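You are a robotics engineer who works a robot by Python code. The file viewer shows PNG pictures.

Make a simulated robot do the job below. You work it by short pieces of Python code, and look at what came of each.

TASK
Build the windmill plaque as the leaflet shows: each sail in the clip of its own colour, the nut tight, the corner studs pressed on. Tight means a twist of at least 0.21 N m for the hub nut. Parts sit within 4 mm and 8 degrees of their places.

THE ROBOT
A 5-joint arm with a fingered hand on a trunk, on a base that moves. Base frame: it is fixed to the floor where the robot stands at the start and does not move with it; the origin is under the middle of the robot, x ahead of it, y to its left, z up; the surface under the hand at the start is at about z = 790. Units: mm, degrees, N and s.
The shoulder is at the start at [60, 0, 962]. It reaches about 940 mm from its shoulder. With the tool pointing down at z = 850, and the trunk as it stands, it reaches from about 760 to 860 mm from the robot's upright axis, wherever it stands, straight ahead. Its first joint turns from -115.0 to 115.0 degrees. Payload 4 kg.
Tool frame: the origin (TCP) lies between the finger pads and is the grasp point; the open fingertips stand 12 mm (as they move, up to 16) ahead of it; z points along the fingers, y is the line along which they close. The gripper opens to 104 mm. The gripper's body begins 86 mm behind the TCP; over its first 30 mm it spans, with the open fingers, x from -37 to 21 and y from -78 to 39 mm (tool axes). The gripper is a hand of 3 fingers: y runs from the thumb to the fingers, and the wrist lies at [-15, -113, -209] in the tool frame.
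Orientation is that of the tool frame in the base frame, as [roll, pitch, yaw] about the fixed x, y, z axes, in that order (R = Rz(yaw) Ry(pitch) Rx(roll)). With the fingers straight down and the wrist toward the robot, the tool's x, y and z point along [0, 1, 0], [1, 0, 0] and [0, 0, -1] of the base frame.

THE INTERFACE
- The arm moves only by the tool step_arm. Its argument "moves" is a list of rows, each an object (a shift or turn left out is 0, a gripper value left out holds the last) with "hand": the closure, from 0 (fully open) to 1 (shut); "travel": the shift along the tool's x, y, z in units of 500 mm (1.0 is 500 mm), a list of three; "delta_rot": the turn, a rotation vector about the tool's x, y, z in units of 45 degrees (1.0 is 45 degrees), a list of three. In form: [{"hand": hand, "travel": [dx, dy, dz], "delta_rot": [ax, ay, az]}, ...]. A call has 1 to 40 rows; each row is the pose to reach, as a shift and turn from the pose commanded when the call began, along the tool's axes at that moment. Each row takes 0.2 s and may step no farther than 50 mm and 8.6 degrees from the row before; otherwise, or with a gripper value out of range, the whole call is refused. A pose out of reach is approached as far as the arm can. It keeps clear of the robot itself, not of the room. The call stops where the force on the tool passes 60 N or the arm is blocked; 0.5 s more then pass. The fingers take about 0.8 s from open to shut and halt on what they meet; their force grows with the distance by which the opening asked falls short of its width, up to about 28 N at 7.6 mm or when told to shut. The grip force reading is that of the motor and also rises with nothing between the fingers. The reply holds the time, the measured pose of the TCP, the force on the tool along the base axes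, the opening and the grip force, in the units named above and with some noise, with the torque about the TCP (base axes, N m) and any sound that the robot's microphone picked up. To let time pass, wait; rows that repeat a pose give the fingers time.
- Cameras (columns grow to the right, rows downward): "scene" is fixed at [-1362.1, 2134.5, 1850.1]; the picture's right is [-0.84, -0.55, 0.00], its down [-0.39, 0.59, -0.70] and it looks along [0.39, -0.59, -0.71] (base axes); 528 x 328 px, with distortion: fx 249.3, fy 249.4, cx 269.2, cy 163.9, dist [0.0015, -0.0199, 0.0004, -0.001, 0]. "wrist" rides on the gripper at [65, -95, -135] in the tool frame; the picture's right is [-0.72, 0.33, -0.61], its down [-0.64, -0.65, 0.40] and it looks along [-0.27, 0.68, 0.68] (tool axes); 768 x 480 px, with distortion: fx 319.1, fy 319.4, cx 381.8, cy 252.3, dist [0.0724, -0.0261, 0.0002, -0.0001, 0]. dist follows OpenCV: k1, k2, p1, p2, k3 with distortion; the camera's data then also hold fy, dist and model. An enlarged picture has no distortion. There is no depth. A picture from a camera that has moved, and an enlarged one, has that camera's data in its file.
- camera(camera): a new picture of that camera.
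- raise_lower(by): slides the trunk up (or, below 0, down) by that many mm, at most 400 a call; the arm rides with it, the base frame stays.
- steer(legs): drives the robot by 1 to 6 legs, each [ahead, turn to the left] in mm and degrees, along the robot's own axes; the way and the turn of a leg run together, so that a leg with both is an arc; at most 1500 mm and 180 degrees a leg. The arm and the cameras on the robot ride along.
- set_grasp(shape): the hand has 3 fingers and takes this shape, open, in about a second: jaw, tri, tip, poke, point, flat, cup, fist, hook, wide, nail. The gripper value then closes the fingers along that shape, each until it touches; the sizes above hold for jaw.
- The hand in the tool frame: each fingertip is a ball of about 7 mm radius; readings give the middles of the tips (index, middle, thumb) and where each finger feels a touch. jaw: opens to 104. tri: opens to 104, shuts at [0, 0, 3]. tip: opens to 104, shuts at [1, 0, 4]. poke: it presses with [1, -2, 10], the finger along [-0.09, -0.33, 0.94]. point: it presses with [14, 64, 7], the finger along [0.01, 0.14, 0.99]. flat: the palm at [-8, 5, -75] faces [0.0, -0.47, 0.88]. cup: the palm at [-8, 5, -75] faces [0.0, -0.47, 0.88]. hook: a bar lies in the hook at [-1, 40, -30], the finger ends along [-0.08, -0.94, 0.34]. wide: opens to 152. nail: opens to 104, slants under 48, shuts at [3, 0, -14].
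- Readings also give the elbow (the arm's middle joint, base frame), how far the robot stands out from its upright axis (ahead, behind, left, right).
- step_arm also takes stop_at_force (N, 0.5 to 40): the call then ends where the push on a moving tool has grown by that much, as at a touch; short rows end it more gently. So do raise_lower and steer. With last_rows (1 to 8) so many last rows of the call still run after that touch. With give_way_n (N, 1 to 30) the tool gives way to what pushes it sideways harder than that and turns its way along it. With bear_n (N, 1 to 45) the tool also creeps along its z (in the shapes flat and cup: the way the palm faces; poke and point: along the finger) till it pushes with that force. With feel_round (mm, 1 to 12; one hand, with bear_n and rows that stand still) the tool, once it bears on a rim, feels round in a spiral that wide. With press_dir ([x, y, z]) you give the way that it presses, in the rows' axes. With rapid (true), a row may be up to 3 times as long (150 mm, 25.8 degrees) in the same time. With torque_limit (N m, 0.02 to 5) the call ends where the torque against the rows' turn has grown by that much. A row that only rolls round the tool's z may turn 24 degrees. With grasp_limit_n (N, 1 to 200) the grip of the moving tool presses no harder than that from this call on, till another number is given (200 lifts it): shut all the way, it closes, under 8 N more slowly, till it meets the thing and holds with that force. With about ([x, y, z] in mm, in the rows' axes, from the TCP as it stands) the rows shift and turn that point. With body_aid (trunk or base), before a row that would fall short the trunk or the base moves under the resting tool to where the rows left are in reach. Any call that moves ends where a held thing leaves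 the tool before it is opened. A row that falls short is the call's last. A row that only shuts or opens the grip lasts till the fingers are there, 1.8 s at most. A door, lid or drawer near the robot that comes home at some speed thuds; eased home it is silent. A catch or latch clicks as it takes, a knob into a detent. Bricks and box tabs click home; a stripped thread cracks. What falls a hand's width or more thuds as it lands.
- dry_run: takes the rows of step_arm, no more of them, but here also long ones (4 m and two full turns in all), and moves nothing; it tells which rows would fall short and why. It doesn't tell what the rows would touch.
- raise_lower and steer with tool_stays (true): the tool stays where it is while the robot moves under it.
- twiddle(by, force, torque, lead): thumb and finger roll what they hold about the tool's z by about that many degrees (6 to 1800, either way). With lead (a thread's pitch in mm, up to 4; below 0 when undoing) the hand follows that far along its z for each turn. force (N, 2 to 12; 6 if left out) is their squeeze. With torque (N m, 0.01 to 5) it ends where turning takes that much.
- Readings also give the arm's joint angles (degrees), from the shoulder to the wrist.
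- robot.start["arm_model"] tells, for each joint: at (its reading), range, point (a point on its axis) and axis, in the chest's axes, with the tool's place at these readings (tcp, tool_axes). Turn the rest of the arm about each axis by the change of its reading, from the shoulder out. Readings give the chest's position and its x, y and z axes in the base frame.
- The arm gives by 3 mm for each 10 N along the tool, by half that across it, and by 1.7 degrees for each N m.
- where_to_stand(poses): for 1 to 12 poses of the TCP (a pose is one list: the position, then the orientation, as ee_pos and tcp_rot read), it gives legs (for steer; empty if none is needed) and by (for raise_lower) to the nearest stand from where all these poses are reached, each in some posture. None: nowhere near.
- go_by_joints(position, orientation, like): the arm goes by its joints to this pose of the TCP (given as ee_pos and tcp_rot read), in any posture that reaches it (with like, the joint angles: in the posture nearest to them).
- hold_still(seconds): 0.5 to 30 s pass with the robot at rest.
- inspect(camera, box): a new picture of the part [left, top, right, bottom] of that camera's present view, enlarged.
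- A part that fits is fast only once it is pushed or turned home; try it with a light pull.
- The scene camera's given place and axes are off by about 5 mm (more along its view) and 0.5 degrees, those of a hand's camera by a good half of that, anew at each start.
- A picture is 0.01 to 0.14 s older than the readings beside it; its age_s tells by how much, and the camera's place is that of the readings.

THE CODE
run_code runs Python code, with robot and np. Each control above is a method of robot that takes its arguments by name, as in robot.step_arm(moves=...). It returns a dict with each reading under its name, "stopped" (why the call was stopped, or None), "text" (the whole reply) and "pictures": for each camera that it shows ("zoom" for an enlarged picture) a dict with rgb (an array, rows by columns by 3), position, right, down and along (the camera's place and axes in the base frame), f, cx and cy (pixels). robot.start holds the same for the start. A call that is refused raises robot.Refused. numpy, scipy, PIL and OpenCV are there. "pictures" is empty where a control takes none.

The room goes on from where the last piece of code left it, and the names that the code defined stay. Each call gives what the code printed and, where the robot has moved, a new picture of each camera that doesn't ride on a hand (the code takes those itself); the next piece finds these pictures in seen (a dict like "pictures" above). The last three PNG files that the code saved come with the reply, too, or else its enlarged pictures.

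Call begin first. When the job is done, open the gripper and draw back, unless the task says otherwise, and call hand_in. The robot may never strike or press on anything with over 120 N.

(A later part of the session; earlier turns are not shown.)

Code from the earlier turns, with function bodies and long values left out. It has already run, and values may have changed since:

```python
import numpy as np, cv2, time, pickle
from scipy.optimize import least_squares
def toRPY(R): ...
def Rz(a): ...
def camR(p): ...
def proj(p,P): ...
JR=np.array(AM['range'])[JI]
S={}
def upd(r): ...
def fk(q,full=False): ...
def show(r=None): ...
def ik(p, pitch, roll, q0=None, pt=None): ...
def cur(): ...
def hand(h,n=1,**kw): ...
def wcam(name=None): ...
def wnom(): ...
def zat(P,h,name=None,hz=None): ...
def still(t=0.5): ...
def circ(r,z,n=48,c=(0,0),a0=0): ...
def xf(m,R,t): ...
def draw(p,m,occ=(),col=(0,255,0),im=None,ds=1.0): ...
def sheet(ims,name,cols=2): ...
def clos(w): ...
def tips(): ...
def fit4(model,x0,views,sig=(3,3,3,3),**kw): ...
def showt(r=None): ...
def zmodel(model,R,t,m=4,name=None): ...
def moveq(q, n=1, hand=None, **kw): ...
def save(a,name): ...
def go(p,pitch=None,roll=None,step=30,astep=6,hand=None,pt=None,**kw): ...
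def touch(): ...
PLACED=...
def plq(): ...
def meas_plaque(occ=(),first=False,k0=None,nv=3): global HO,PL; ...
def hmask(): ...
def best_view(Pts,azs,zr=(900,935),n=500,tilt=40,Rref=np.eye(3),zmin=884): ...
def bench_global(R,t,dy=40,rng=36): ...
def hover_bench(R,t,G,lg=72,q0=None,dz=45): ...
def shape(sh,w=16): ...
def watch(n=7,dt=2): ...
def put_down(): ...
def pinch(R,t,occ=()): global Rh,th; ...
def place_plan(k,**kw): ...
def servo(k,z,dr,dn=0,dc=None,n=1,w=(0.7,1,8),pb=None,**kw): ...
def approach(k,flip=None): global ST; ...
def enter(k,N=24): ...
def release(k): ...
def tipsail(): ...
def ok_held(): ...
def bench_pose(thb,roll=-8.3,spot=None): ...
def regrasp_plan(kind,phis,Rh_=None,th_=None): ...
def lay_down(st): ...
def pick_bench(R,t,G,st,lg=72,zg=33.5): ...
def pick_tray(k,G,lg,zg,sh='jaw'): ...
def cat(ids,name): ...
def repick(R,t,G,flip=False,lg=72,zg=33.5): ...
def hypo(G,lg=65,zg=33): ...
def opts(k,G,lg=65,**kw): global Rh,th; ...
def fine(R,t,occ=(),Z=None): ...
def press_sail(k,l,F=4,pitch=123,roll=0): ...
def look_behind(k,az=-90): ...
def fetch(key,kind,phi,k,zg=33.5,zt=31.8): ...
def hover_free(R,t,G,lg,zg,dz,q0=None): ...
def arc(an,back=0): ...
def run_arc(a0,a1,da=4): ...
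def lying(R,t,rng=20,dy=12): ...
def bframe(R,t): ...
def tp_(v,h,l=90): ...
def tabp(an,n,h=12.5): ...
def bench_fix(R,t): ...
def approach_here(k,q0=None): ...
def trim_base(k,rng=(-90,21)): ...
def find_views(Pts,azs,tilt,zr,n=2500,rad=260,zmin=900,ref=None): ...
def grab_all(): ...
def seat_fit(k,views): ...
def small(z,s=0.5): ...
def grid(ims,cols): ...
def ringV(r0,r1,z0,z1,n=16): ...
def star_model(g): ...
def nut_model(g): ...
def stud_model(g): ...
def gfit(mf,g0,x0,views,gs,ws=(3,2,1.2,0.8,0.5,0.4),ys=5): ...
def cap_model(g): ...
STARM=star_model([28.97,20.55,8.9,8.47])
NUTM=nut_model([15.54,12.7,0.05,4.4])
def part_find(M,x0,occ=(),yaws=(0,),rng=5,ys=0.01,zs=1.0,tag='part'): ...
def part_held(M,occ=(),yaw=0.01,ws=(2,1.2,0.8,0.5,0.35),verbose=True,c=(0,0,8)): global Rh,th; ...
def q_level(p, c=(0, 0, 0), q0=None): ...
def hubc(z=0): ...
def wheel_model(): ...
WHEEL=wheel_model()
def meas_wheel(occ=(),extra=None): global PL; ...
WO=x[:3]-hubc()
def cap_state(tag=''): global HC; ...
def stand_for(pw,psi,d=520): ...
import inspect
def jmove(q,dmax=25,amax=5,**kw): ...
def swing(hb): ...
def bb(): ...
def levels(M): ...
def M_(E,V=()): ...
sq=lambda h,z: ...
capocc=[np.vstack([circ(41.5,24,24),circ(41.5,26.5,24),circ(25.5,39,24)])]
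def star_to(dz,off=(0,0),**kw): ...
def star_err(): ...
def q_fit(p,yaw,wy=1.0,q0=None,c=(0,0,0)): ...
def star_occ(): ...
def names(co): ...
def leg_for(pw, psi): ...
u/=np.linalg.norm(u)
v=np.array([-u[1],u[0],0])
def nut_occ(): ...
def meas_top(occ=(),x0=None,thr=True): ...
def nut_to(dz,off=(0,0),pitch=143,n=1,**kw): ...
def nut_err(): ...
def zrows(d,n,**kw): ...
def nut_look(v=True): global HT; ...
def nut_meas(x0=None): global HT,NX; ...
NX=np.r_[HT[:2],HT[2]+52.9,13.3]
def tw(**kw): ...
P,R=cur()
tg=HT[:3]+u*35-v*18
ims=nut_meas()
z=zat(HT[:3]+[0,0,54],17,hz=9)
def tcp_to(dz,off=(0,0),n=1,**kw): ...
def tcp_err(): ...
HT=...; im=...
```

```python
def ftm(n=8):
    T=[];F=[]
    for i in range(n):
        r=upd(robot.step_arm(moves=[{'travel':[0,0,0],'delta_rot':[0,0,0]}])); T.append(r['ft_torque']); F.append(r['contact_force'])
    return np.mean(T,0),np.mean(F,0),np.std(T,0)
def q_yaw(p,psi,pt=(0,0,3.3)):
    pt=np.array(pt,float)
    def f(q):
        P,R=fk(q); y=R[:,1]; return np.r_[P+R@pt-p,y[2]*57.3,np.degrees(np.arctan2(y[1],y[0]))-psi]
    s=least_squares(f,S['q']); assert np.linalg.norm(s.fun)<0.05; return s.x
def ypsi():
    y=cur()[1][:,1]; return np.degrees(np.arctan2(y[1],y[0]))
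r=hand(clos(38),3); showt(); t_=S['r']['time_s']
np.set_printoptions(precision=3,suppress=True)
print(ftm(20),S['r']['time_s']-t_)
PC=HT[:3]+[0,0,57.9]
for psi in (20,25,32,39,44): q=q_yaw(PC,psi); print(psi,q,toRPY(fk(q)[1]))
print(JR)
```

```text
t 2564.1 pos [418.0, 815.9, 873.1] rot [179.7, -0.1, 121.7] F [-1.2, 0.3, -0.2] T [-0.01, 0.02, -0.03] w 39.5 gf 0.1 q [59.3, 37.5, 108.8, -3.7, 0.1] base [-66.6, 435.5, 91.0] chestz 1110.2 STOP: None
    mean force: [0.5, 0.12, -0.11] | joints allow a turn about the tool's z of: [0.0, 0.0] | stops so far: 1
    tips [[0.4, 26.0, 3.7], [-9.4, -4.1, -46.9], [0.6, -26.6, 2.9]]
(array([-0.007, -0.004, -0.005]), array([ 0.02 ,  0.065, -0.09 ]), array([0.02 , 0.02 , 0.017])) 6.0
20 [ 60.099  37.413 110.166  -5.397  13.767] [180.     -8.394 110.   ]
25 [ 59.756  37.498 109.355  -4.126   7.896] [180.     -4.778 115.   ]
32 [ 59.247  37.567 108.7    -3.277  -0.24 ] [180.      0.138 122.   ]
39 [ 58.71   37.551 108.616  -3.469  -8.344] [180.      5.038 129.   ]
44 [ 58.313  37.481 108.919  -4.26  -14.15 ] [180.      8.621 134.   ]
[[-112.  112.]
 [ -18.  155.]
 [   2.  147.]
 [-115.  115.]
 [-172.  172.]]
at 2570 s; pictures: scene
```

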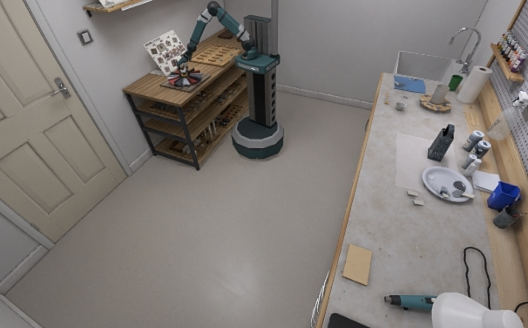

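```python
NO=lambda: [np.vstack([circ(16,0,12),circ(16,14,12)])+HT[:3]+[0,0,48]]
def pc_err():
    P,R=cur(); e=HT[:3]+[0,0,57.9]-(P+R@[0,0,3.3]); a=np.radians(ypsi()); y=np.array([np.cos(a),np.sin(a),0]); x=np.array([-y[1],y[0],0]); return np.array([e@x,e@y,e[2]])
def centre(psi,n=6):
    global HT
    for it in range(n):
        moveq(q_yaw(HT[:3]+[0,0,57.9+(2 if it%2 else 0)],psi),n=3,stop_at_force=3); still(0.5)
        x,im=meas_top(NO()); HT=x; e=pc_err(); print(it,e,ypsi(),touch())
        if abs(e[0])<0.6 and abs(e[1])<0.9 and abs(e[2])<0.7: break
    return im
im=centre(38.5)
r=hand(clos(33),2); r=hand(1.0,3,grasp_limit_n=8); showt(); r=hand(1.0,3,grasp_limit_n=20); showt(); print(ftm(6))
NM=hmask(); sheet(nut_meas(),'b.png',1)
```

```text
top [418.788 816.334 811.969  10.219] 0.7 1984 | star [418.929 816.215 811.969   9.935] 0.9 269
0 [-0.187  0.351  0.226] 38.338292286462334 []
t 2573.4 pos [416.8, 816.4, 872.3] rot [179.8, 4.5, 128.3] F [-0.9, 1.1, 1.1] T [0.01, 0.01, 0.05] w 28.2 gf 8.0 q [58.7, 37.5, 108.8, -3.7, -7.5] base [-66.6, 435.6, 91.0] chestz 1110.2 STOP: None
    mean force: [-0.36, 0.57, 0.36] | touch: [[-1.2, 16.2, 4.1], -, [-0.1, -15.1, 3.1]] | joints allow a turn about the tool's z of: [0.0, 0.0] | stops so far: 1
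    tips [[-0.5, 20.2, 4.6], [-7.8, -2.6, -57.3], [-0.2, -20.2, 2.1]]
t 2574.1 pos [417.4, 817.5, 871.6] rot [179.7, 4.5, 128.4] F [-2.3, 1.1, -0.9] T [0.02, -0.01, 0.11] w 26.1 gf 20.2 q [58.7, 37.5, 108.8, -3.7, -7.5] base [-66.6, 435.6, 91.0] chestz 1110.2 STOP: None
    mean force: [-0.78, 0.77, 0.18] | touch: [[-1.0, 15.4, 3.6], -, [-1.0, -15.4, 3.1]] | joints allow a turn about the tool's z of: [0.0, 0.0] | stops so far: 1
    tips [[0.7, 18.6, 4.6], [-8.2, -1.7, -59.0], [0.0, -18.4, 3.2]]
(array([ 0.023, -0.005,  0.053]), array([-2.217,  1.133, -0.133]), array([0.027, 0.016, 0.016]))
top [419.038 815.448 811.604  10.173] 0.73 2048 | star [419.196 815.332 811.604   9.886] 0.88 281
nut [ 0.044 -0.344 49.648] yaw 22.2 0.84 128 in tool [-0.945  0.418 11.503]
at 2576 s; pictures: scene, v0210_b.png
```

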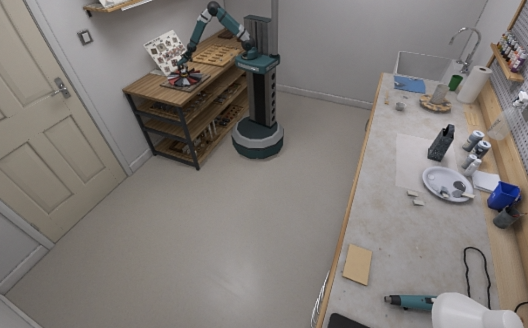

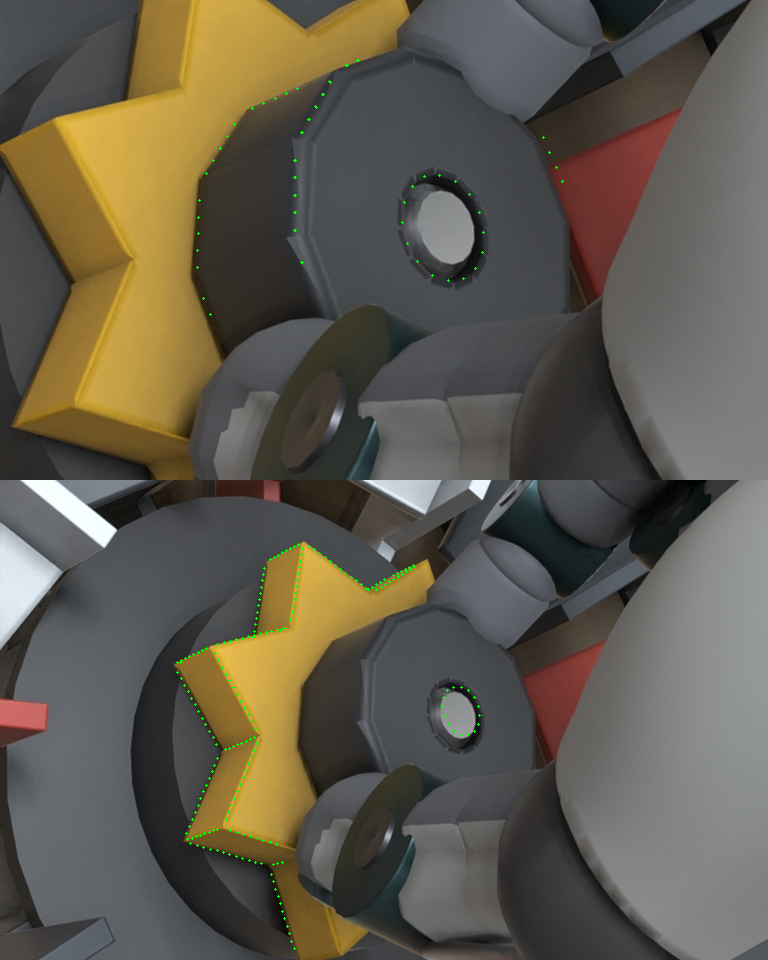

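```python
P,R=cur(); PCG=P+R@[0,0,3.3]
def nutyaw():
    global NX
    x0=np.r_[HT[:2],HT[2]+48.6,NX[3]]; z=zmodel(NUTM,Rz(x0[3]),x0[:3],m=5); z['mask']=hmask(); best=None
    for dy in (-10,-5,0,5):
        xx,i=fit4(NUTM,x0+[0,0,0,dy],[z],sig=(1,1,1.5,8),ws=(1.2,0.8,0.5,0.35),ds=0.8)
        if best is None or i['in']>best[1]['in']: best=(xx,i)
    NX=best[0]; return round(NX[3],1),best[1]['in']
def tighten(psis,lim=0.26):
    for psi in psis:
        r=moveq(q_yaw(PCG,psi),n=2); T,F,s=ftm(6); t_=S['r']['fingertips']
        print(psi,round(ypsi(),1),'T',T,'F',F,'gf',S['r']['gripper_force'],'w',S['r']['width'],t_[0],t_[2],'nut',nutyaw(),[l for l in r['text'].split('\n') if 'sound' in l or 'heard' in l])
        if T[2]>lim or np.linalg.norm(F)>9: break
tighten([36,33.5,31,28.5,26,23.5,21])
z=zat(HT[:3]+[0,0,54],28,'a.png',hz=9)
```

```text
36 36.2 T [ 0.013 -0.025  0.063] F [-1.75   3.083  0.083] gf 20.5 w 25.1 [2.2, 19.1, 4.7] [-0.6, -19.1, 4.1] nut (np.float64(-12.7), 0.79) []
33.5 33.7 T [ 0.013 -0.002  0.127] F [-2.767  5.167  1.8  ] gf 19.8 w 25.4 [1.0, 19.4, 2.5] [0.5, -18.5, 3.4] nut (np.float64(-12.8), 0.81) []
31 30.8 T [ 0.027 -0.01   0.157] F [-0.233  4.633 -0.083] gf 20.6 w 25.3 [1.0, 19.4, 2.5] [2.5, -17.6, 2.7] nut (np.float64(-13.9), 0.8) []
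28.5 28.5 T [ 0.028 -0.038  0.188] F [-0.667  9.25   1.6  ] gf 20.1 w 25.2 [1.0, 19.4, 2.5] [0.8, -17.9, 2.9] nut (np.float64(-11.1), 0.85) []
at 2586 s; pictures: scene, v0211_a.png
```

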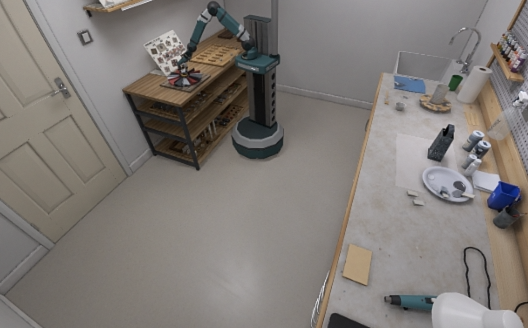

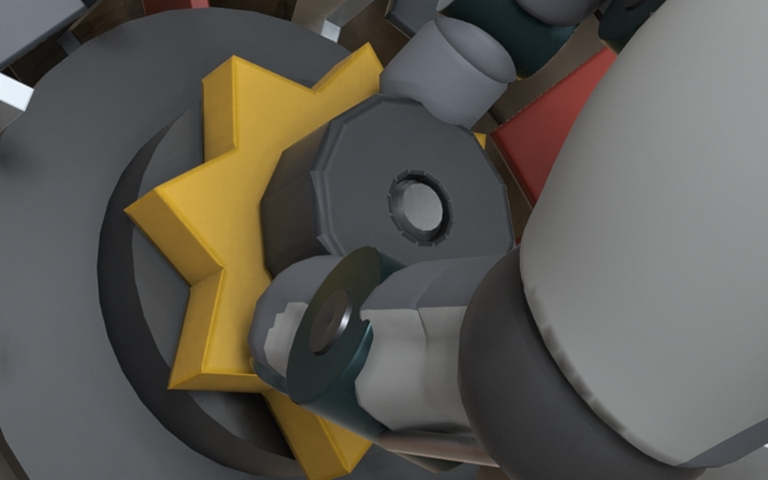

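```python
def rd(n=8):
    T,F,s=ftm(n); P,R=cur(); e=(HT[:3]+[0,0,57.9]-P)/1000; Tn=T-np.cross(e,F); t_=S['r']['fingertips']
    print(round(ypsi(),1),'Tz',round(T[2],3),'about nut',round(Tn[2],3),'F',F,'gf',S['r']['gripper_force'],t_[0],t_[2],'nut',nutyaw(),[l for l in S['r']['text'].split('\n') if 'sound' in l or 'heard' in l]); return Tn[2],F
x,im=meas_top(NO()); print(x-HT); HT=x
PCG=PCG+[0,2.0,0.3]; psi=28.5
r=moveq(q_yaw(PCG,psi),n=2); Tz,F=rd()
for k_ in range(5):
    if Tz>0.255: break
    PCG=PCG+F*0.15; psi-=2
    r=moveq(q_yaw(PCG,psi),n=2); Tz,F=rd()
    if np.linalg.norm(F)>10: break
x,im=meas_top(NO()); print(x-HT); HT=x
z=zat(HT[:3]+[0,0,54],28,'a.png',hz=9)
```

```text
top [418.569 816.974 810.987  10.041] 0.61 1743 | star [418.573 816.801 810.986   9.386] 0.91 284
[-0.623  1.469 -0.618 -0.133]
28.7 Tz 0.171 about nut 0.17 F [-3.062  9.012  0.1  ] gf 20.1 [1.0, 19.4, 2.5] [1.8, -17.7, 3.2] nut (np.float64(-13.0), 0.82) []
26.5 Tz 0.19 about nut 0.18 F [ 0.088  8.037 -0.1  ] gf 20.4 [0.9, 18.3, 3.3] [1.1, -17.9, 3.4] nut (np.float64(-15.9), 0.82) []
24.5 Tz 0.17 about nut 0.167 F [-1.163  3.825 -1.825] gf 19.8 [0.9, 18.3, 3.3] [1.2, -17.7, 3.7] nut (np.float64(-18.3), 0.84) []
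22.4 Tz 0.171 about nut 0.169 F [-0.35   1.363 -5.112] gf 19.9 [1.3, 17.8, 3.3] [2.0, -17.7, 3.3] nut (np.float64(-12.6), 0.86) []
20.5 Tz 0.175 about nut 0.185 F [-4.95 -0.2  -0.05] gf 19.6 [0.6, 16.4, 3.2] [2.0, -17.7, 3.3] nut (np.float64(-22.6), 0.21) []
18.6 Tz 0.153 about nut 0.169 F [-3.812 -2.9   -0.175] gf 19.8 [0.6, 16.4, 3.2] [1.4, -18.3, 3.1] nut (np.float64(-21.7), 0.4) []
top [417.837 814.975 812.379   9.988] 0.56 1577 | star [417.865 814.736 812.378   9.276] 0.83 254
[-0.708 -2.065  1.392 -0.053]
at 2605 s; pictures: scene, v0212_a.png
```

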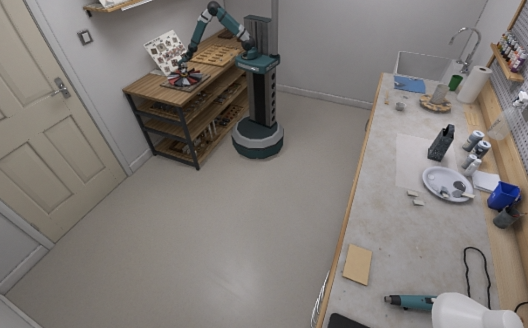

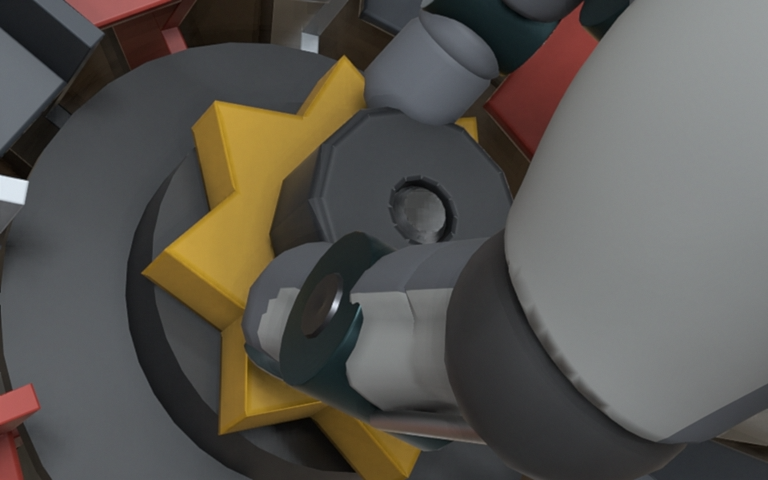

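```python
r=moveq(q_yaw(PCG+[-0.6,-0.5,0],21),n=2); rd(3)
r=hand(clos(38),3); showt(); print(touch())
moveq(q_yaw(HT[:3]+[0,0,59.5],31.8),n=5,stop_at_force=4); show(); still(0.5)
NM=hmask(); ims=nut_meas(); sheet(ims,'a.png',1); print(nutyaw())
```

```text
20.9 Tz 0.103 about nut 0.129 F [-3.567 -5.067  1.467] gf 20.3 [0.5, 16.0, 3.2] [1.2, -19.0, 2.3] nut (np.float64(-20.2), 0.84) []
t 2608.3 pos [418.9, 822.6, 871.8] rot [179.6, -8.2, 110.7] F [0.1, -0.3, -0.3] T [-0.01, 0.02, 0.02] w 37.3 gf 0.0 q [59.5, 37.7, 109.8, -5.6, 13.5] base [-66.6, 435.6, 91.0] chestz 1110.1 STOP: None
    mean force: [-0.52, -0.92, -0.22] | joints allow a turn about the tool's z of: [0.0, 0.0] | stops so far: 1
    tips [[-0.7, 26.0, 3.6], [-8.0, -4.1, -47.6], [-0.3, -27.2, 2.9]]
[]
t 2609.8 pos [418.0, 815.7, 874.0] rot [180.0, 0.2, 121.9] F [0.1, 0.7, 0.0] T [-0.05, 0.03, 0.04] w 37.3 gf 0.1 q [59.3, 37.4, 108.7, -3.2, -0.4] base [-66.6, 435.5, 91.0] chestz 1110.1 STOP: None
    joints allow a turn about the tool's z of: [0.0, 0.0] | stops so far: 1
top [417.618 815.151 812.28   10.029] 0.6 1618 | star [417.448 814.914 812.28    9.203] 0.92 286
nut [ 0.28  -0.35  48.473] yaw 13.5 0.85 176 in tool [ 0.306 -0.336 13.455]
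(np.float64(-15.6), 0.84)
at 2610 s; pictures: scene, v0213_a.png
```

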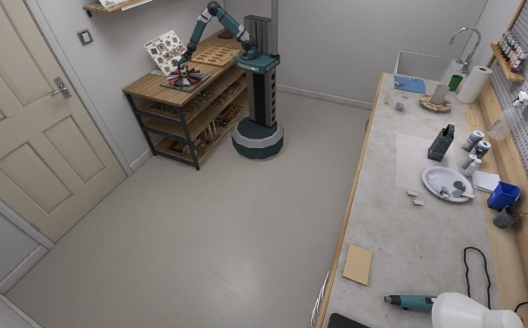

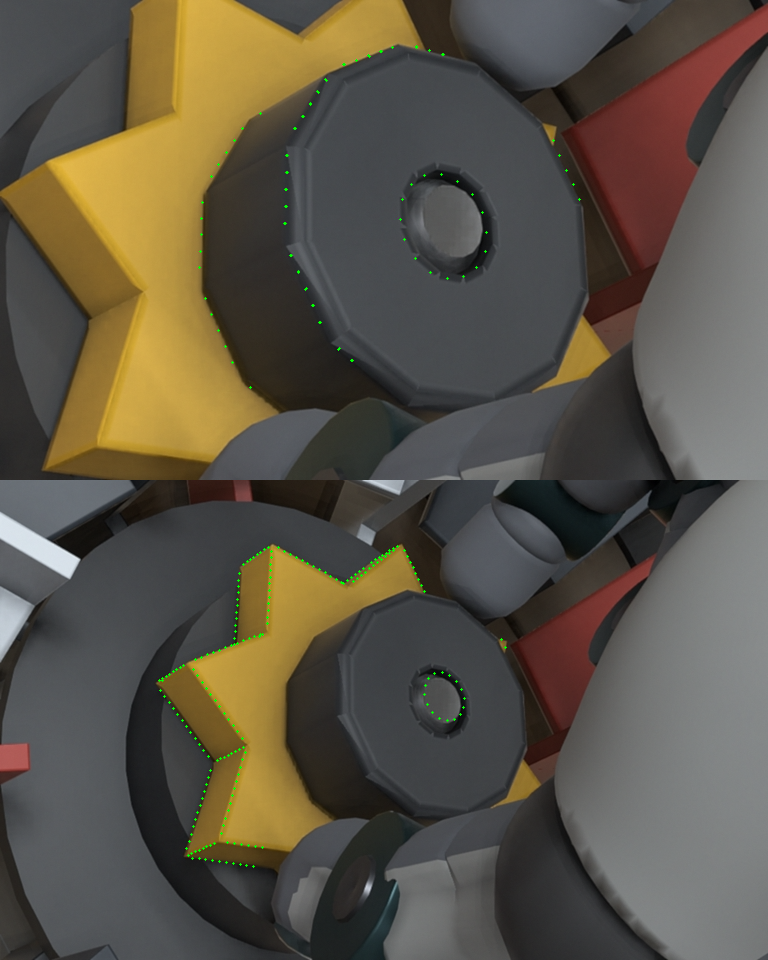

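```python
P,R=cur()
r=go(P+[0,0,12],143,0,step=4); r=go(P+[0,0,30],143,0,step=10)
tg=HT[:3]+u*45-v*18; tg[2]=935
for i in range(2): r=go(tg,143,0,step=15)
still(0.5); c=wcam('a.png')
x,im=meas_top(NO()); 
W=xf(WHEEL,np.eye(3),WO); W={'E':W['E'],'V':list(W['V'])+capocc}
ims=[]
for cc in [(-70,60),(70,60),(-70,-60),(70,-60)]:
    z=zat(x[:3]+Rz(x[3])@[cc[0],cc[1],30],65,hz=18); ims.append(draw(z,xf(W,Rz(x[3]),x[:3]),NO(),ds=3))
sheet(ims,'b.png',2)
```

```text
top [418.427 814.49  812.538   9.72 ] 0.52 2157 | star [418.305 814.658 812.539   9.014] 0.95 538
at 2615 s; pictures: scene, v0214_a.png, v0215_b.png
```

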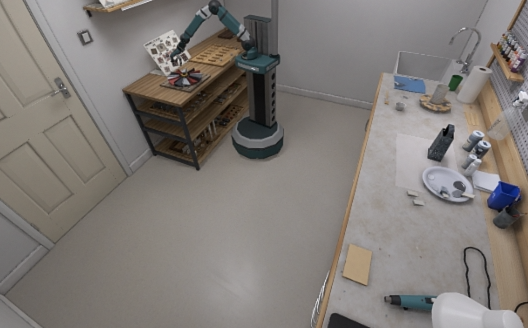

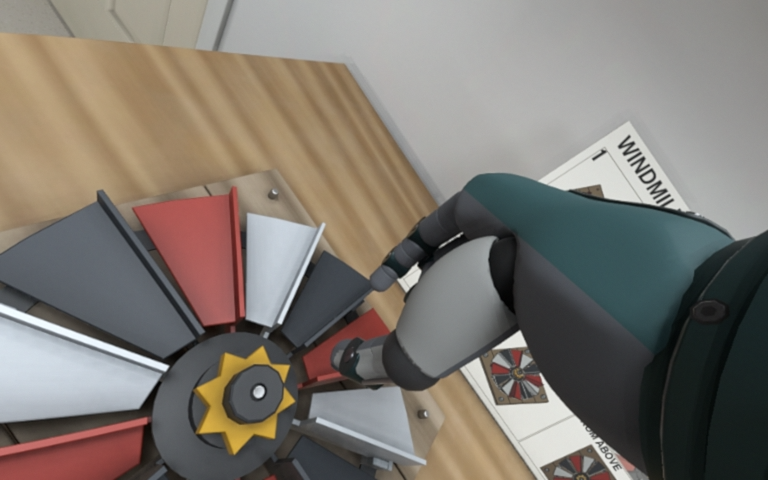

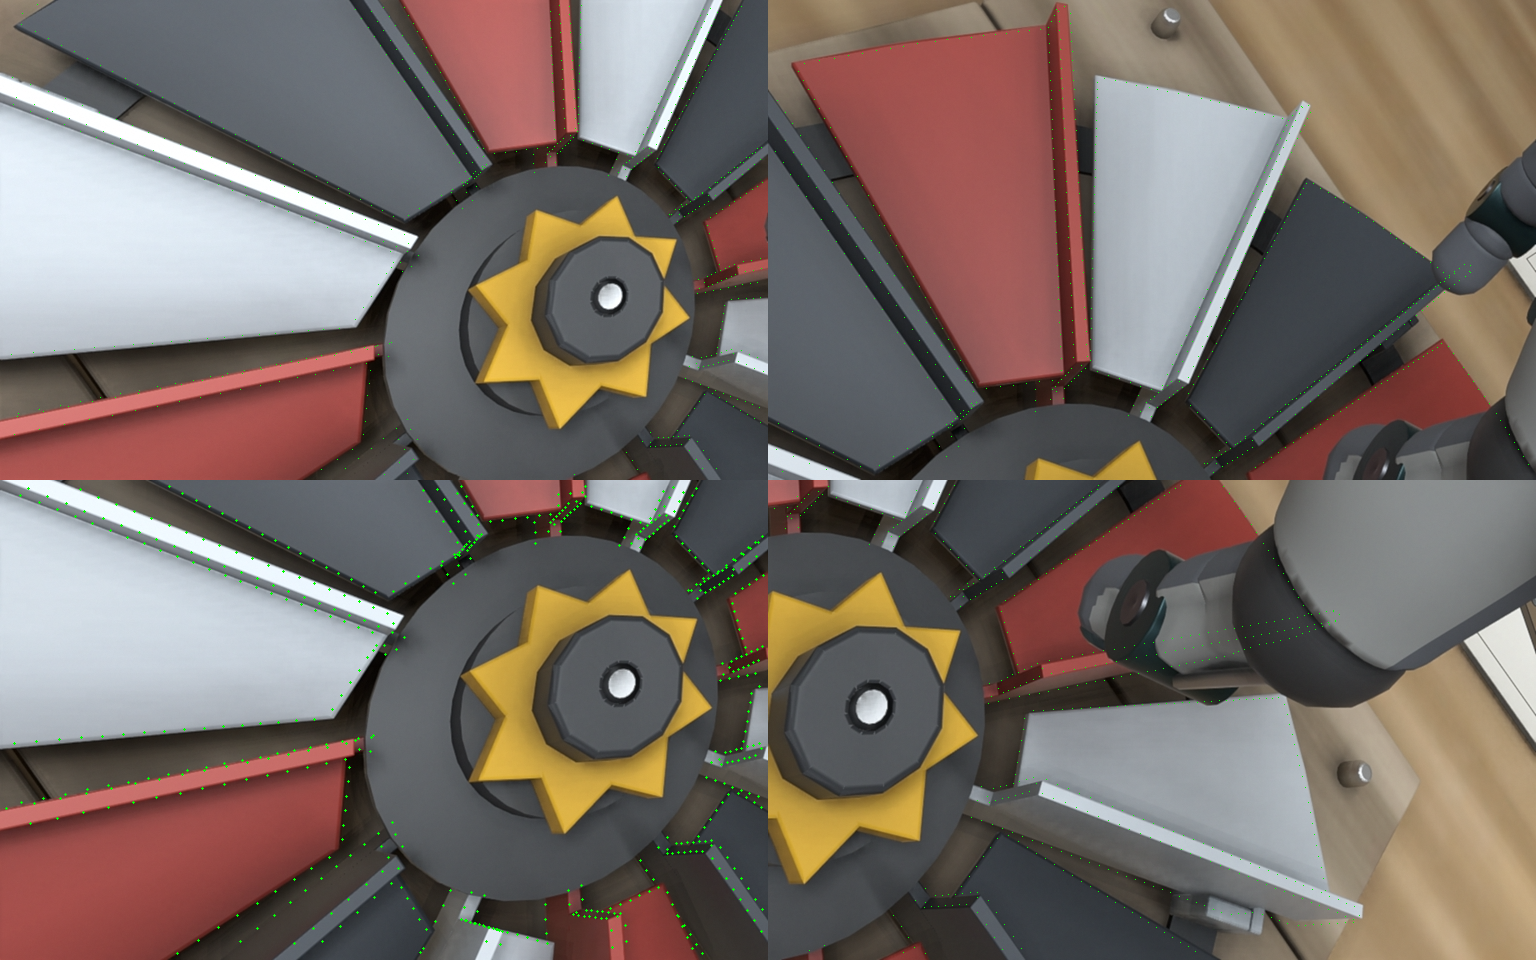

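```python
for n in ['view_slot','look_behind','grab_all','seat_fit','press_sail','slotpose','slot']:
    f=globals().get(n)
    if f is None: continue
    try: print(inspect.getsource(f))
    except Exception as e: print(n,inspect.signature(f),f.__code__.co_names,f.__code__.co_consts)
print(type(PLACED),{k:(np.round(toRPY(v[0]),1),np.round(v[1],1)) for k,v in PLACED.items()})
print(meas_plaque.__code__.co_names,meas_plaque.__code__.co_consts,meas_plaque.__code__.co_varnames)
```

```text
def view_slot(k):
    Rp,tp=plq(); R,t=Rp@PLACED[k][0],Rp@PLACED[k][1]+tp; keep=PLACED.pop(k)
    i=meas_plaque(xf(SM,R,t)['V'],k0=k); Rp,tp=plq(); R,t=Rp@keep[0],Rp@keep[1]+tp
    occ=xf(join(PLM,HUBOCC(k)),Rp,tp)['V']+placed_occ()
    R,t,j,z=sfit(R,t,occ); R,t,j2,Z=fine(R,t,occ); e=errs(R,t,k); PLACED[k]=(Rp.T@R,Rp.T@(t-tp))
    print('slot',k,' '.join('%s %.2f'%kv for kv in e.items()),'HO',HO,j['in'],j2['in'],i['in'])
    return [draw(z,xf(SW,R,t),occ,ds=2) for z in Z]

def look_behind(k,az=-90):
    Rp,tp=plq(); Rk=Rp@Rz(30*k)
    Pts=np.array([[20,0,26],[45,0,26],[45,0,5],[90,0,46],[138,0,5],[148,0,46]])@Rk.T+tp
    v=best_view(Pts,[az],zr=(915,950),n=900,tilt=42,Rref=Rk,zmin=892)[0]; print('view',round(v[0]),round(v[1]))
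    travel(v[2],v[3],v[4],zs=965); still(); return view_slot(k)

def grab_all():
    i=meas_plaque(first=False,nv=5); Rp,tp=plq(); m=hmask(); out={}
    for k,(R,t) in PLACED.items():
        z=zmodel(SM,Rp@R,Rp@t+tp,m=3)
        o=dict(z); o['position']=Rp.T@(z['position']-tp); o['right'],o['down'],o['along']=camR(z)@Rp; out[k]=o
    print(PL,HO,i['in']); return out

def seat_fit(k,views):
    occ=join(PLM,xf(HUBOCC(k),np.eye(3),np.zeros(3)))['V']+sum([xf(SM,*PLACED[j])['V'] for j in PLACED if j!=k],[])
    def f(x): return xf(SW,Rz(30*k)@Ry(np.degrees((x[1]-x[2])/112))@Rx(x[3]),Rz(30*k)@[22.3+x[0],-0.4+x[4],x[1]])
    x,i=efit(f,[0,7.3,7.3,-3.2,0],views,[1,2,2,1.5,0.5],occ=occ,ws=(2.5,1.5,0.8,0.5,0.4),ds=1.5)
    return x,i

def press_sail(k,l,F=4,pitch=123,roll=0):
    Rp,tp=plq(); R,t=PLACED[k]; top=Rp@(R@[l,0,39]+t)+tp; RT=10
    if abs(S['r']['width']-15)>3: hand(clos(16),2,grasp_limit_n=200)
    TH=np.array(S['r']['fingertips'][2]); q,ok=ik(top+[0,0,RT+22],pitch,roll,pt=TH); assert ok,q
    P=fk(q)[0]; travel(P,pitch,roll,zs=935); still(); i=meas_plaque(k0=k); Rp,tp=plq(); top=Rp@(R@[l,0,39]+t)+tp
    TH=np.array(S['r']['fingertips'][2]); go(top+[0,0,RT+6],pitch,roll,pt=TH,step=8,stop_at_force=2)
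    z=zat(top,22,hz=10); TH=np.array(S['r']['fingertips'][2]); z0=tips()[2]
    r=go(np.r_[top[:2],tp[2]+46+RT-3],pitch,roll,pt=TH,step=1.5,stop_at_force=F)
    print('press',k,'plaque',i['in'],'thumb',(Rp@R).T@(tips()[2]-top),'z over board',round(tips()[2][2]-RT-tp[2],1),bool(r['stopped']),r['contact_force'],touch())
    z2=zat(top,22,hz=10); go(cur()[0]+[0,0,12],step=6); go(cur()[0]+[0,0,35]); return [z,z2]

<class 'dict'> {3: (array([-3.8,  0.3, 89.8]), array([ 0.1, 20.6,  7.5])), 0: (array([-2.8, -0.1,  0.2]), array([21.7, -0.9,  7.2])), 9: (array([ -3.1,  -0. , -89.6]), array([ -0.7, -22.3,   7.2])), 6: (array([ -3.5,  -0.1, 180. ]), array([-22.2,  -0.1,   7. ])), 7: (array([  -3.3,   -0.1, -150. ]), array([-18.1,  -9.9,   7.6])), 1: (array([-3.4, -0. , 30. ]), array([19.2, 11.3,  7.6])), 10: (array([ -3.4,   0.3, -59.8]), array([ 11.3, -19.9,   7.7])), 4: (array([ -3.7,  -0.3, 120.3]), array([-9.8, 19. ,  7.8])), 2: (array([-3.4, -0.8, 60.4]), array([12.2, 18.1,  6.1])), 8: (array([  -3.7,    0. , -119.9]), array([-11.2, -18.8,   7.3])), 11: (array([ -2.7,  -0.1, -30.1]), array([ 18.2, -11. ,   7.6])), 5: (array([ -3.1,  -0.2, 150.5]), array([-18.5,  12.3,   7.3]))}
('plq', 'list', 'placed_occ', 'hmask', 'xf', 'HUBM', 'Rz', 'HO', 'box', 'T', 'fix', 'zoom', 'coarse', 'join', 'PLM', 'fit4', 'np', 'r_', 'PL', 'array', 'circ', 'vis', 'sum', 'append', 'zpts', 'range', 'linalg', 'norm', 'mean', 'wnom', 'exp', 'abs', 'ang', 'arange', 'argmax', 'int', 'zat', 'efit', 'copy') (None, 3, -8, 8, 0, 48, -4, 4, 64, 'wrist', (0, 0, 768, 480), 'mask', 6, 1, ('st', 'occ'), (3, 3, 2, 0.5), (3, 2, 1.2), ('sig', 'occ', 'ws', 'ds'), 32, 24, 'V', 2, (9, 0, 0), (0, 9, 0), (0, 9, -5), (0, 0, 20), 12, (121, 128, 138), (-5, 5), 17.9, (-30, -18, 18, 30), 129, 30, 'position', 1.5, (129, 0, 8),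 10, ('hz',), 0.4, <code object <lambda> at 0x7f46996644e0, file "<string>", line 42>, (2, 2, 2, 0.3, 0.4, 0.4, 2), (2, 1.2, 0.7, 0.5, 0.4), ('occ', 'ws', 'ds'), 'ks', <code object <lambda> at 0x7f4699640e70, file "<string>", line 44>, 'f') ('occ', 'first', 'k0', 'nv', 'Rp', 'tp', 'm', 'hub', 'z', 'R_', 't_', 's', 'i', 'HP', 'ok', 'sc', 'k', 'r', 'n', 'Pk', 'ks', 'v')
at 2615 s; pictures: none, as the robot has not moved
```

```python
STARP=xf(STARM,Rz(-3.3),[0.3,-0.3,39.1]); HT=np.r_[418.3,814.7,812.3,9.9]
def stroke(p0,p1,lim=0.26,G=24,st=2.5):
    global PCG,HT
    im=centre(p0)
    print('nut before',nutyaw())
    hand(clos(33),2); hand(1.0,3,grasp_limit_n=8); hand(1.0,3,grasp_limit_n=G)
    P,R=cur(); PCG=P+R@[0,0,3.3]; G0=PCG.copy(); psi=p0; Tz,F=rd(3); best=0
    while psi>p1:
        psi-=st if Tz<lim-0.04 else 1.5; PCG=PCG+F*[0.15,0.22,0.12]
        moveq(q_yaw(PCG,psi),n=2); Tz,F=rd(4 if Tz<0.15 else 8); best=max(best,Tz)
        if Tz>lim or np.linalg.norm(F)>9 or np.linalg.norm(PCG-G0)>9: break
    print('shift',PCG-G0,'best',best); return psi,G0
def unload(psi,G0):
    moveq(q_yaw((PCG+G0)/2,psi+6),n=3); rd(2); hand(clos(39),3); print(touch())
    moveq(q_yaw(HT[:3]+[0,0,59.5],31.8),n=5,stop_at_force=4); still(0.5); print('nut after',nutyaw())
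tcp_to(86,n=3); tcp_to(70,n=3,stop_at_force=3)
psi,G0=stroke(45,19)
z=zat(HT[:3]+[0,0,54],28,'a.png',hz=9)
```

```text
top [417.892 814.373 811.761   9.958] 0.58 1804 | star [417.856 814.161 811.76    9.919] 0.88 297
0 [-0.51  -1.586  0.166] 45.25675628444707 []
top [417.862 815.341 812.476  10.084] 0.59 1792 | star [417.79  815.18  812.476  10.034] 0.83 314
1 [ 1.221 -0.198 -1.753] 45.31420999718092 []
top [417.353 814.143 811.089   9.924] 0.54 1930 | star [417.448 814.002 811.089   9.988] 0.91 293
2 [-0.374  0.729 -0.779] 44.68395229129203 []
top [417.575 814.579 812.086   9.961] 0.58 1779 | star [417.527 814.408 812.085   9.947] 0.86 299
3 [-0.828 -0.899 -1.407] 44.70534203567344 []
top [417.737 814.322 812.165   9.915] 0.57 1847 | star [417.695 814.138 812.165   9.911] 0.86 293
4 [ 0.124  0.294 -0.269] 45.15675623539883 []
nut before (np.float64(-15.4), 0.83)
45.2 Tz 0.0 about nut -0.0 F [ 0.9   -1.433 -0.3  ] gf 23.4 [1.6, 18.5, 3.4] [0.2, -18.7, 2.9] nut (np.float64(-16.8), 0.83) []
42.8 Tz 0.09 about nut 0.092 F [ 1.3   -3.675  0.475] gf 23.6 [1.6, 18.5, 3.4] [-1.5, -17.7, 1.9] nut (np.float64(-14.0), 0.81) []
40.2 Tz 0.305 about nut 0.297 F [ 1.45   1.775 -0.075] gf 24.3 [-0.3, 18.9, 4.3] [-1.5, -18.2, 3.4] nut (np.float64(-19.3), 0.77) []
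shift [ 0.33  -1.124  0.021] best 0.29680588896735716
at 2632 s; pictures: scene, v0216_a.png
```

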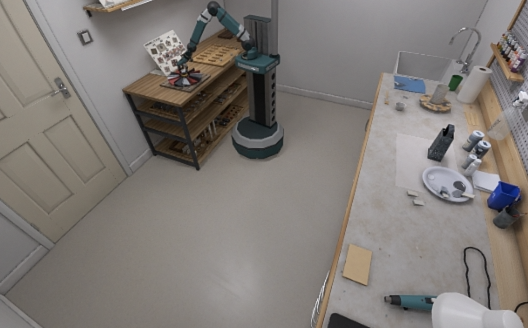

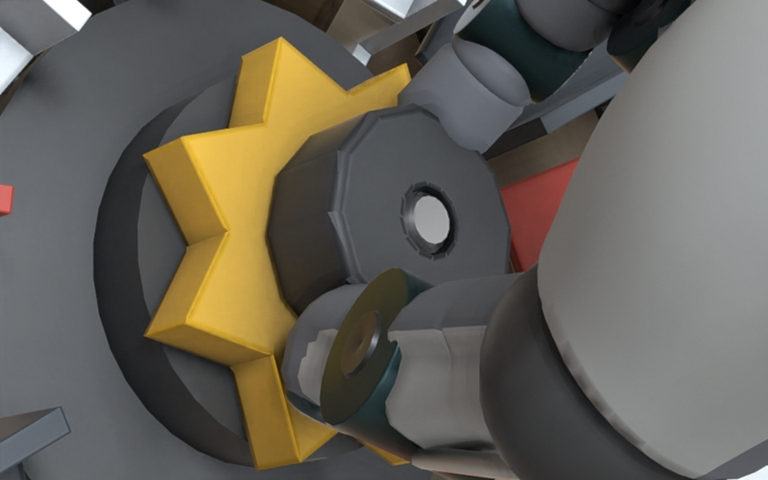

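```python
for k_ in range(4):
    rd(8); print(touch())
print(S['r']['text'])
P,R=cur(); print('tips over board',tips()[[0,2],2]-HT[2])
```

```text
40.1 Tz 0.29 about nut 0.283 F [3.025 0.475 0.625] gf 23.9 [1.0, 18.9, 3.4] [-1.0, -17.2, 3.0] nut (np.float64(-16.7), 0.76) []
['touch: [[0.0, 16.1, 3.5], -, [0.1, -13.8, 2.8]]']
40.2 Tz 0.293 about nut 0.287 F [ 3.113 -0.787  0.75 ] gf 24.2 [1.0, 18.9, 3.4] [-0.4, -17.6, 3.0] nut (np.float64(-17.5), 0.79) []
['touch: [[0.2, 15.4, 3.6], -, [0.5, -13.5, 2.5]]']
40.2 Tz 0.298 about nut 0.292 F [ 3.763 -1.537  0.75 ] gf 24.1 [1.0, 18.9, 3.4] [-0.4, -17.6, 3.0] nut (np.float64(-16.1), 0.79) []
['touch: [[0.1, 15.7, 3.7], -, [0.9, -14.1, 2.8]]']
40.2 Tz 0.302 about nut 0.297 F [ 3.5   -1.638  0.625] gf 24.3 [1.0, 18.9, 3.4] [0.7, -17.9, 3.0] nut (np.float64(-16.4), 0.81) []
['touch: [[0.4, 16.3, 4.6], -, [0.9, -13.9, 3.0]]']
time_s: 2642.0
ee_pos: [416.8, 815.5, 873.1]
tcp_rot: [179.6, 5.9, 130.0]
contact_force: [3.6, -2.4, 1.0]
mean force: [3.38, -1.34, 0.64]
ft_torque: [0.01, -0.01, 0.31]
width: 21.6
gripper_force: 24.3
shape: tip
fingertips: [[1.0, 18.9, 3.4], [-8.2, -2.5, -59.6], [0.7, -17.9, 3.0]]
touch: [[0.4, 16.3, 4.6], -, [0.9, -13.9, 3.0]]
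joint angles: [58.6, 37.3, 0.0, 109.1, 0.0, -4.2, -9.7]
elbow: [134.8, 628.3, 1358.7]
joints allow a turn about the tool's z of: [0.0, 0.0]
trunk travel left (down, up): [-623.0, 367.0]
robot x, y, heading: [-66.6, 435.5, 91.0]
stands out: [415.0, 286.0, 326.0, 528.0]
chest position: [-64.7, 438.7, 1109.7]
chest axes: [[-0.0184, 0.9998, 0.0002], [-0.9998, -0.0184, 0.0004], [0.0004, -0.0002, 1.0]]
stops so far: 1
tips over board [57.836 58.017]
at 2642 s; pictures: scene, 4159_zoom.png, 4168_zoom.png, 4177_zoom.png
```

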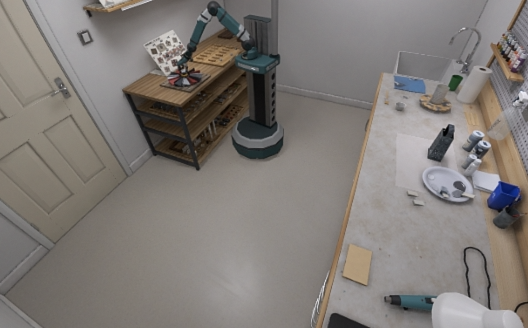

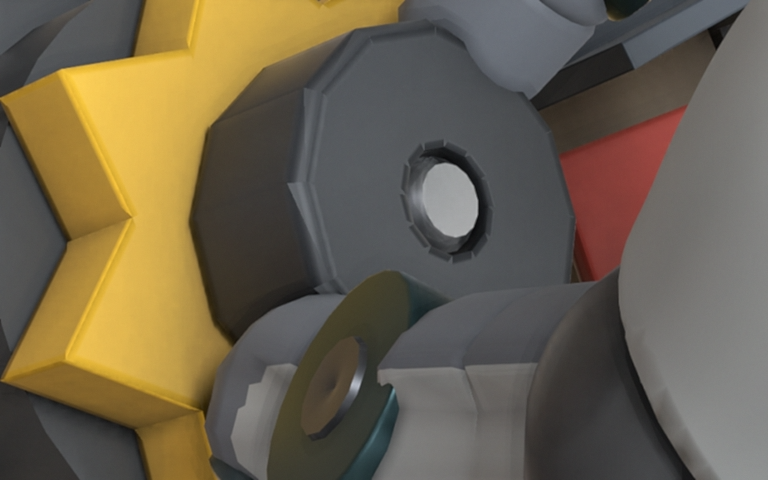

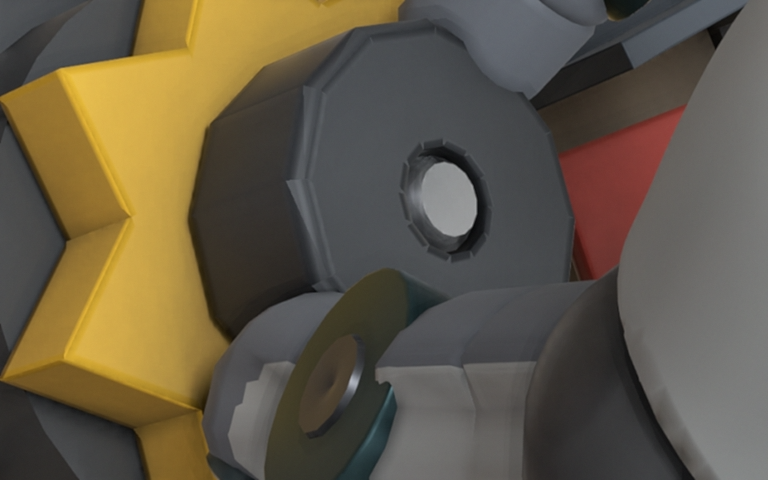

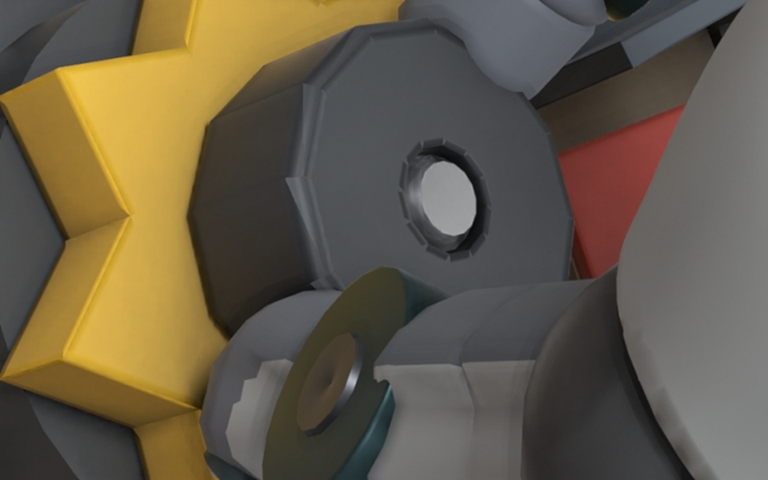

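```python
moveq(q_yaw(PCG,41.5),n=2); rd(4)
hand(1.0,3,grasp_limit_n=10); rd(4)
hand(clos(39),3); showt(); print(touch())
moveq(q_yaw(HT[:3]+[0,0,60],31.8),n=5,stop_at_force=4); still(0.5); print('nut after',nutyaw())
P,R=cur()
r=go(P+[0,0,12],143,0,step=4); r=go(P+[0,0,30],143,0,step=10)
tg=HT[:3]+u*35-v*18; tg[2]=900
for i in range(2): r=go(tg,143,0,step=15)
still(0.5); NM=hmask(); NX[2]=HT[2]+48.3; sheet(nut_meas(),'a.png',1)
```

```text
41.5 Tz 0.363 about nut 0.358 F [0.525 4.125 2.075] gf 23.5 [-0.8, 19.4, 4.9] [3.1, -18.6, 3.0] nut (np.float64(-13.5), 0.79) []
41.4 Tz 0.225 about nut 0.216 F [-0.925  7.     1.55 ] gf 9.9 [0.2, 20.3, 4.2] [3.1, -18.6, 3.0] nut (np.float64(-17.6), 0.74) []
t 2648.8 pos [418.4, 817.1, 872.7] rot [-179.8, 6.9, 131.6] F [0.5, 0.0, -0.3] T [0.02, -0.02, 0.03] w 38.1 gf 0.1 q [58.5, 37.5, 108.8, -3.6, -11.4] base [-66.6, 435.6, 91.0] chestz 1109.7 STOP: None
    mean force: [0.14, -0.21, 0.22] | joints allow a turn about the tool's z of: [0.0, 0.0] | stops so far: 1
    tips [[0.1, 26.1, 3.9], [-9.0, -3.3, -48.6], [0.4, -28.5, 3.7]]
[]
nut after (np.float64(-20.5), 0.65)
top [417.153 816.04  811.859   9.757] 0.61 2272 | star [417.092 816.045 811.858   9.816] 0.94 500
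nut [ 0.404 -0.311 47.872] yaw 11.2 0.92 316 in tool [ 16.844 -34.585  40.349]
at 2654 s; pictures: scene, v0217_a.png
```

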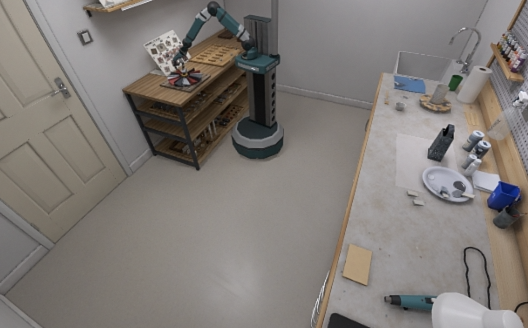

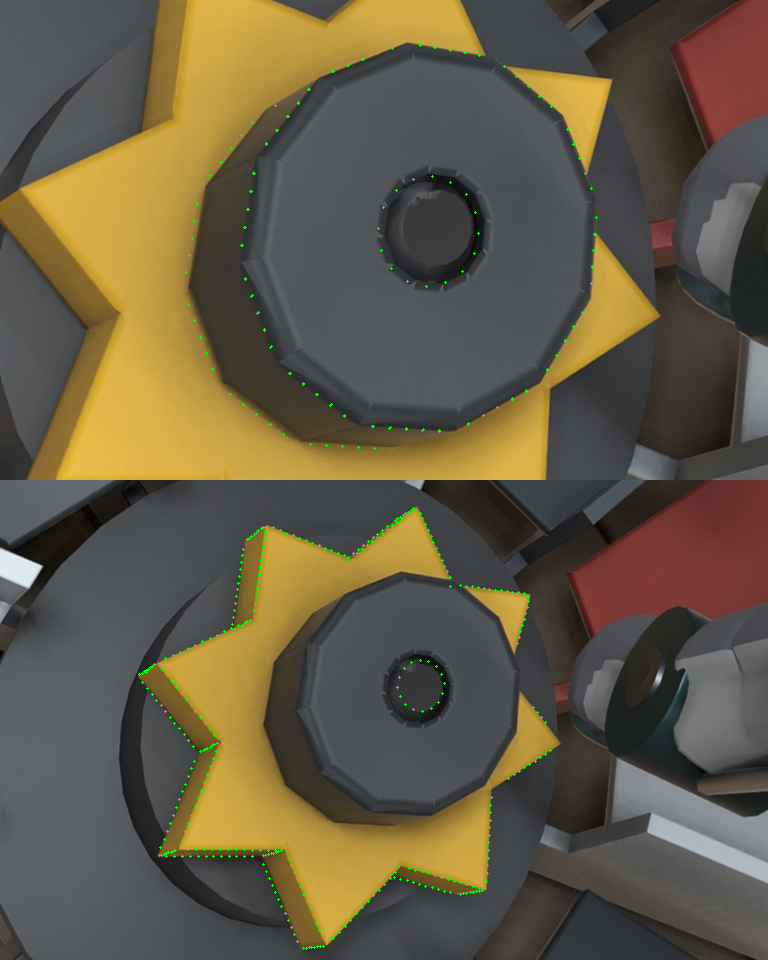

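```python
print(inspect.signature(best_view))
def allvis(P_,pi,ro):
    q,ok=ik(P_,pi,ro); 
    if not ok: return -1
    return q
PL=np.r_[417.2,815.6,811.7,10.0]
Rp,tp=plq()
Pts=np.array([[r_*np.cos(a),r_*np.sin(a),zz] for r_,zz in ((60,40),(148,40),(148,10)) for a in np.radians(np.arange(0,360,30))]+[[sx*130,sy*130,5] for sx in (-1,1) for sy in (-1,1)])@Rp.T+tp
try:
    vs=best_view(Pts,[-180,-120,120],zr=(960,1080),n=1500,tilt=25,Rref=Rp,zmin=930)
    for v_ in vs: print(v_)
except Exception as e: print('ERR',e)
```

```text
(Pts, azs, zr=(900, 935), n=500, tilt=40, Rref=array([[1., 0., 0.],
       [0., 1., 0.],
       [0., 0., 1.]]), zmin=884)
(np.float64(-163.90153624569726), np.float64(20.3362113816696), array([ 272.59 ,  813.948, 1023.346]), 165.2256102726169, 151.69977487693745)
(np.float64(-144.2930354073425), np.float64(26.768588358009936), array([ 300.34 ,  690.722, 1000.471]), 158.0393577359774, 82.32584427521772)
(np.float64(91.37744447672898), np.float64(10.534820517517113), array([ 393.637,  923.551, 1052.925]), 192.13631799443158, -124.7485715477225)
at 2654 s; pictures: none, as the robot has not moved
```

```python
w=wnom(); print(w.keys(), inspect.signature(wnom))
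m=hmask(); P,R=cur()
cp=R.T@(np.array(w['position'])-P); cR=camR(w)@R
def cam_at(q):
    P,R=fk(q); o=dict(w); o['position']=P+R@cp; o['right'],o['down'],o['along']=cR@R.T; return o
def nvis(q,Pts):
    o=cam_at(q); uv=proj(o,Pts); d=(Pts-o['position'])@o['along']; u_=np.round(uv).astype(int)
    ok=(d>0)&(u_[:,0]>8)&(u_[:,0]<760)&(u_[:,1]>8)&(u_[:,1]<472)
    ok[ok]=m[u_[ok,1],u_[ok,0]]==0
    return ok,o['position']
print(m[10,10],m[400,700])
rng=np.random.default_rng(0); cands=[]
for it in range(2500):
    P_=tp+np.r_[rng.uniform(-120,200),rng.uniform(-170,130),rng.uniform(110,260)]; pi=rng.uniform(135,185); ro=rng.uniform(-30,45)
    q,ok=ik(P_,pi,ro)
    if not ok: continue
    ok,cpos=nvis(q,Pts); cands.append((ok.sum(),np.linalg.norm(cpos-tp),Rp.T@(cpos-tp),P_,pi,ro))
cands.sort(key=lambda c:-(c[0]-c[1]/40))
for c_ in cands[:12]: print(c_[0],round(c_[1]),c_[2].round(),c_[3].round(),round(c_[4]),round(c_[5]))
```

```text
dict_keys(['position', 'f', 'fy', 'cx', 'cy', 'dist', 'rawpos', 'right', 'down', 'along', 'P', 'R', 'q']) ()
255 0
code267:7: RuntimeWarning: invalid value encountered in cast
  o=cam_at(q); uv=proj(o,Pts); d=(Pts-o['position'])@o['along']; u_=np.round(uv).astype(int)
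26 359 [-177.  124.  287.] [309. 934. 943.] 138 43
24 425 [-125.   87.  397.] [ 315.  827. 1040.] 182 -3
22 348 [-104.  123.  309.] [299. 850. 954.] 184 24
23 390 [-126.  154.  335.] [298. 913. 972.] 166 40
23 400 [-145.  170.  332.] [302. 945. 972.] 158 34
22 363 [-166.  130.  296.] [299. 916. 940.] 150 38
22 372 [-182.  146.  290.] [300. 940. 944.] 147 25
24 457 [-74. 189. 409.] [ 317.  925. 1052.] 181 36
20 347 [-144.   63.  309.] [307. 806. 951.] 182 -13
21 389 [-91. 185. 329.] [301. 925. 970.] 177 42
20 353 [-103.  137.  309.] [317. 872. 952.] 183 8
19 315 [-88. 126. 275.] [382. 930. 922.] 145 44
at 2654 s; pictures: none, as the robot has not moved
```

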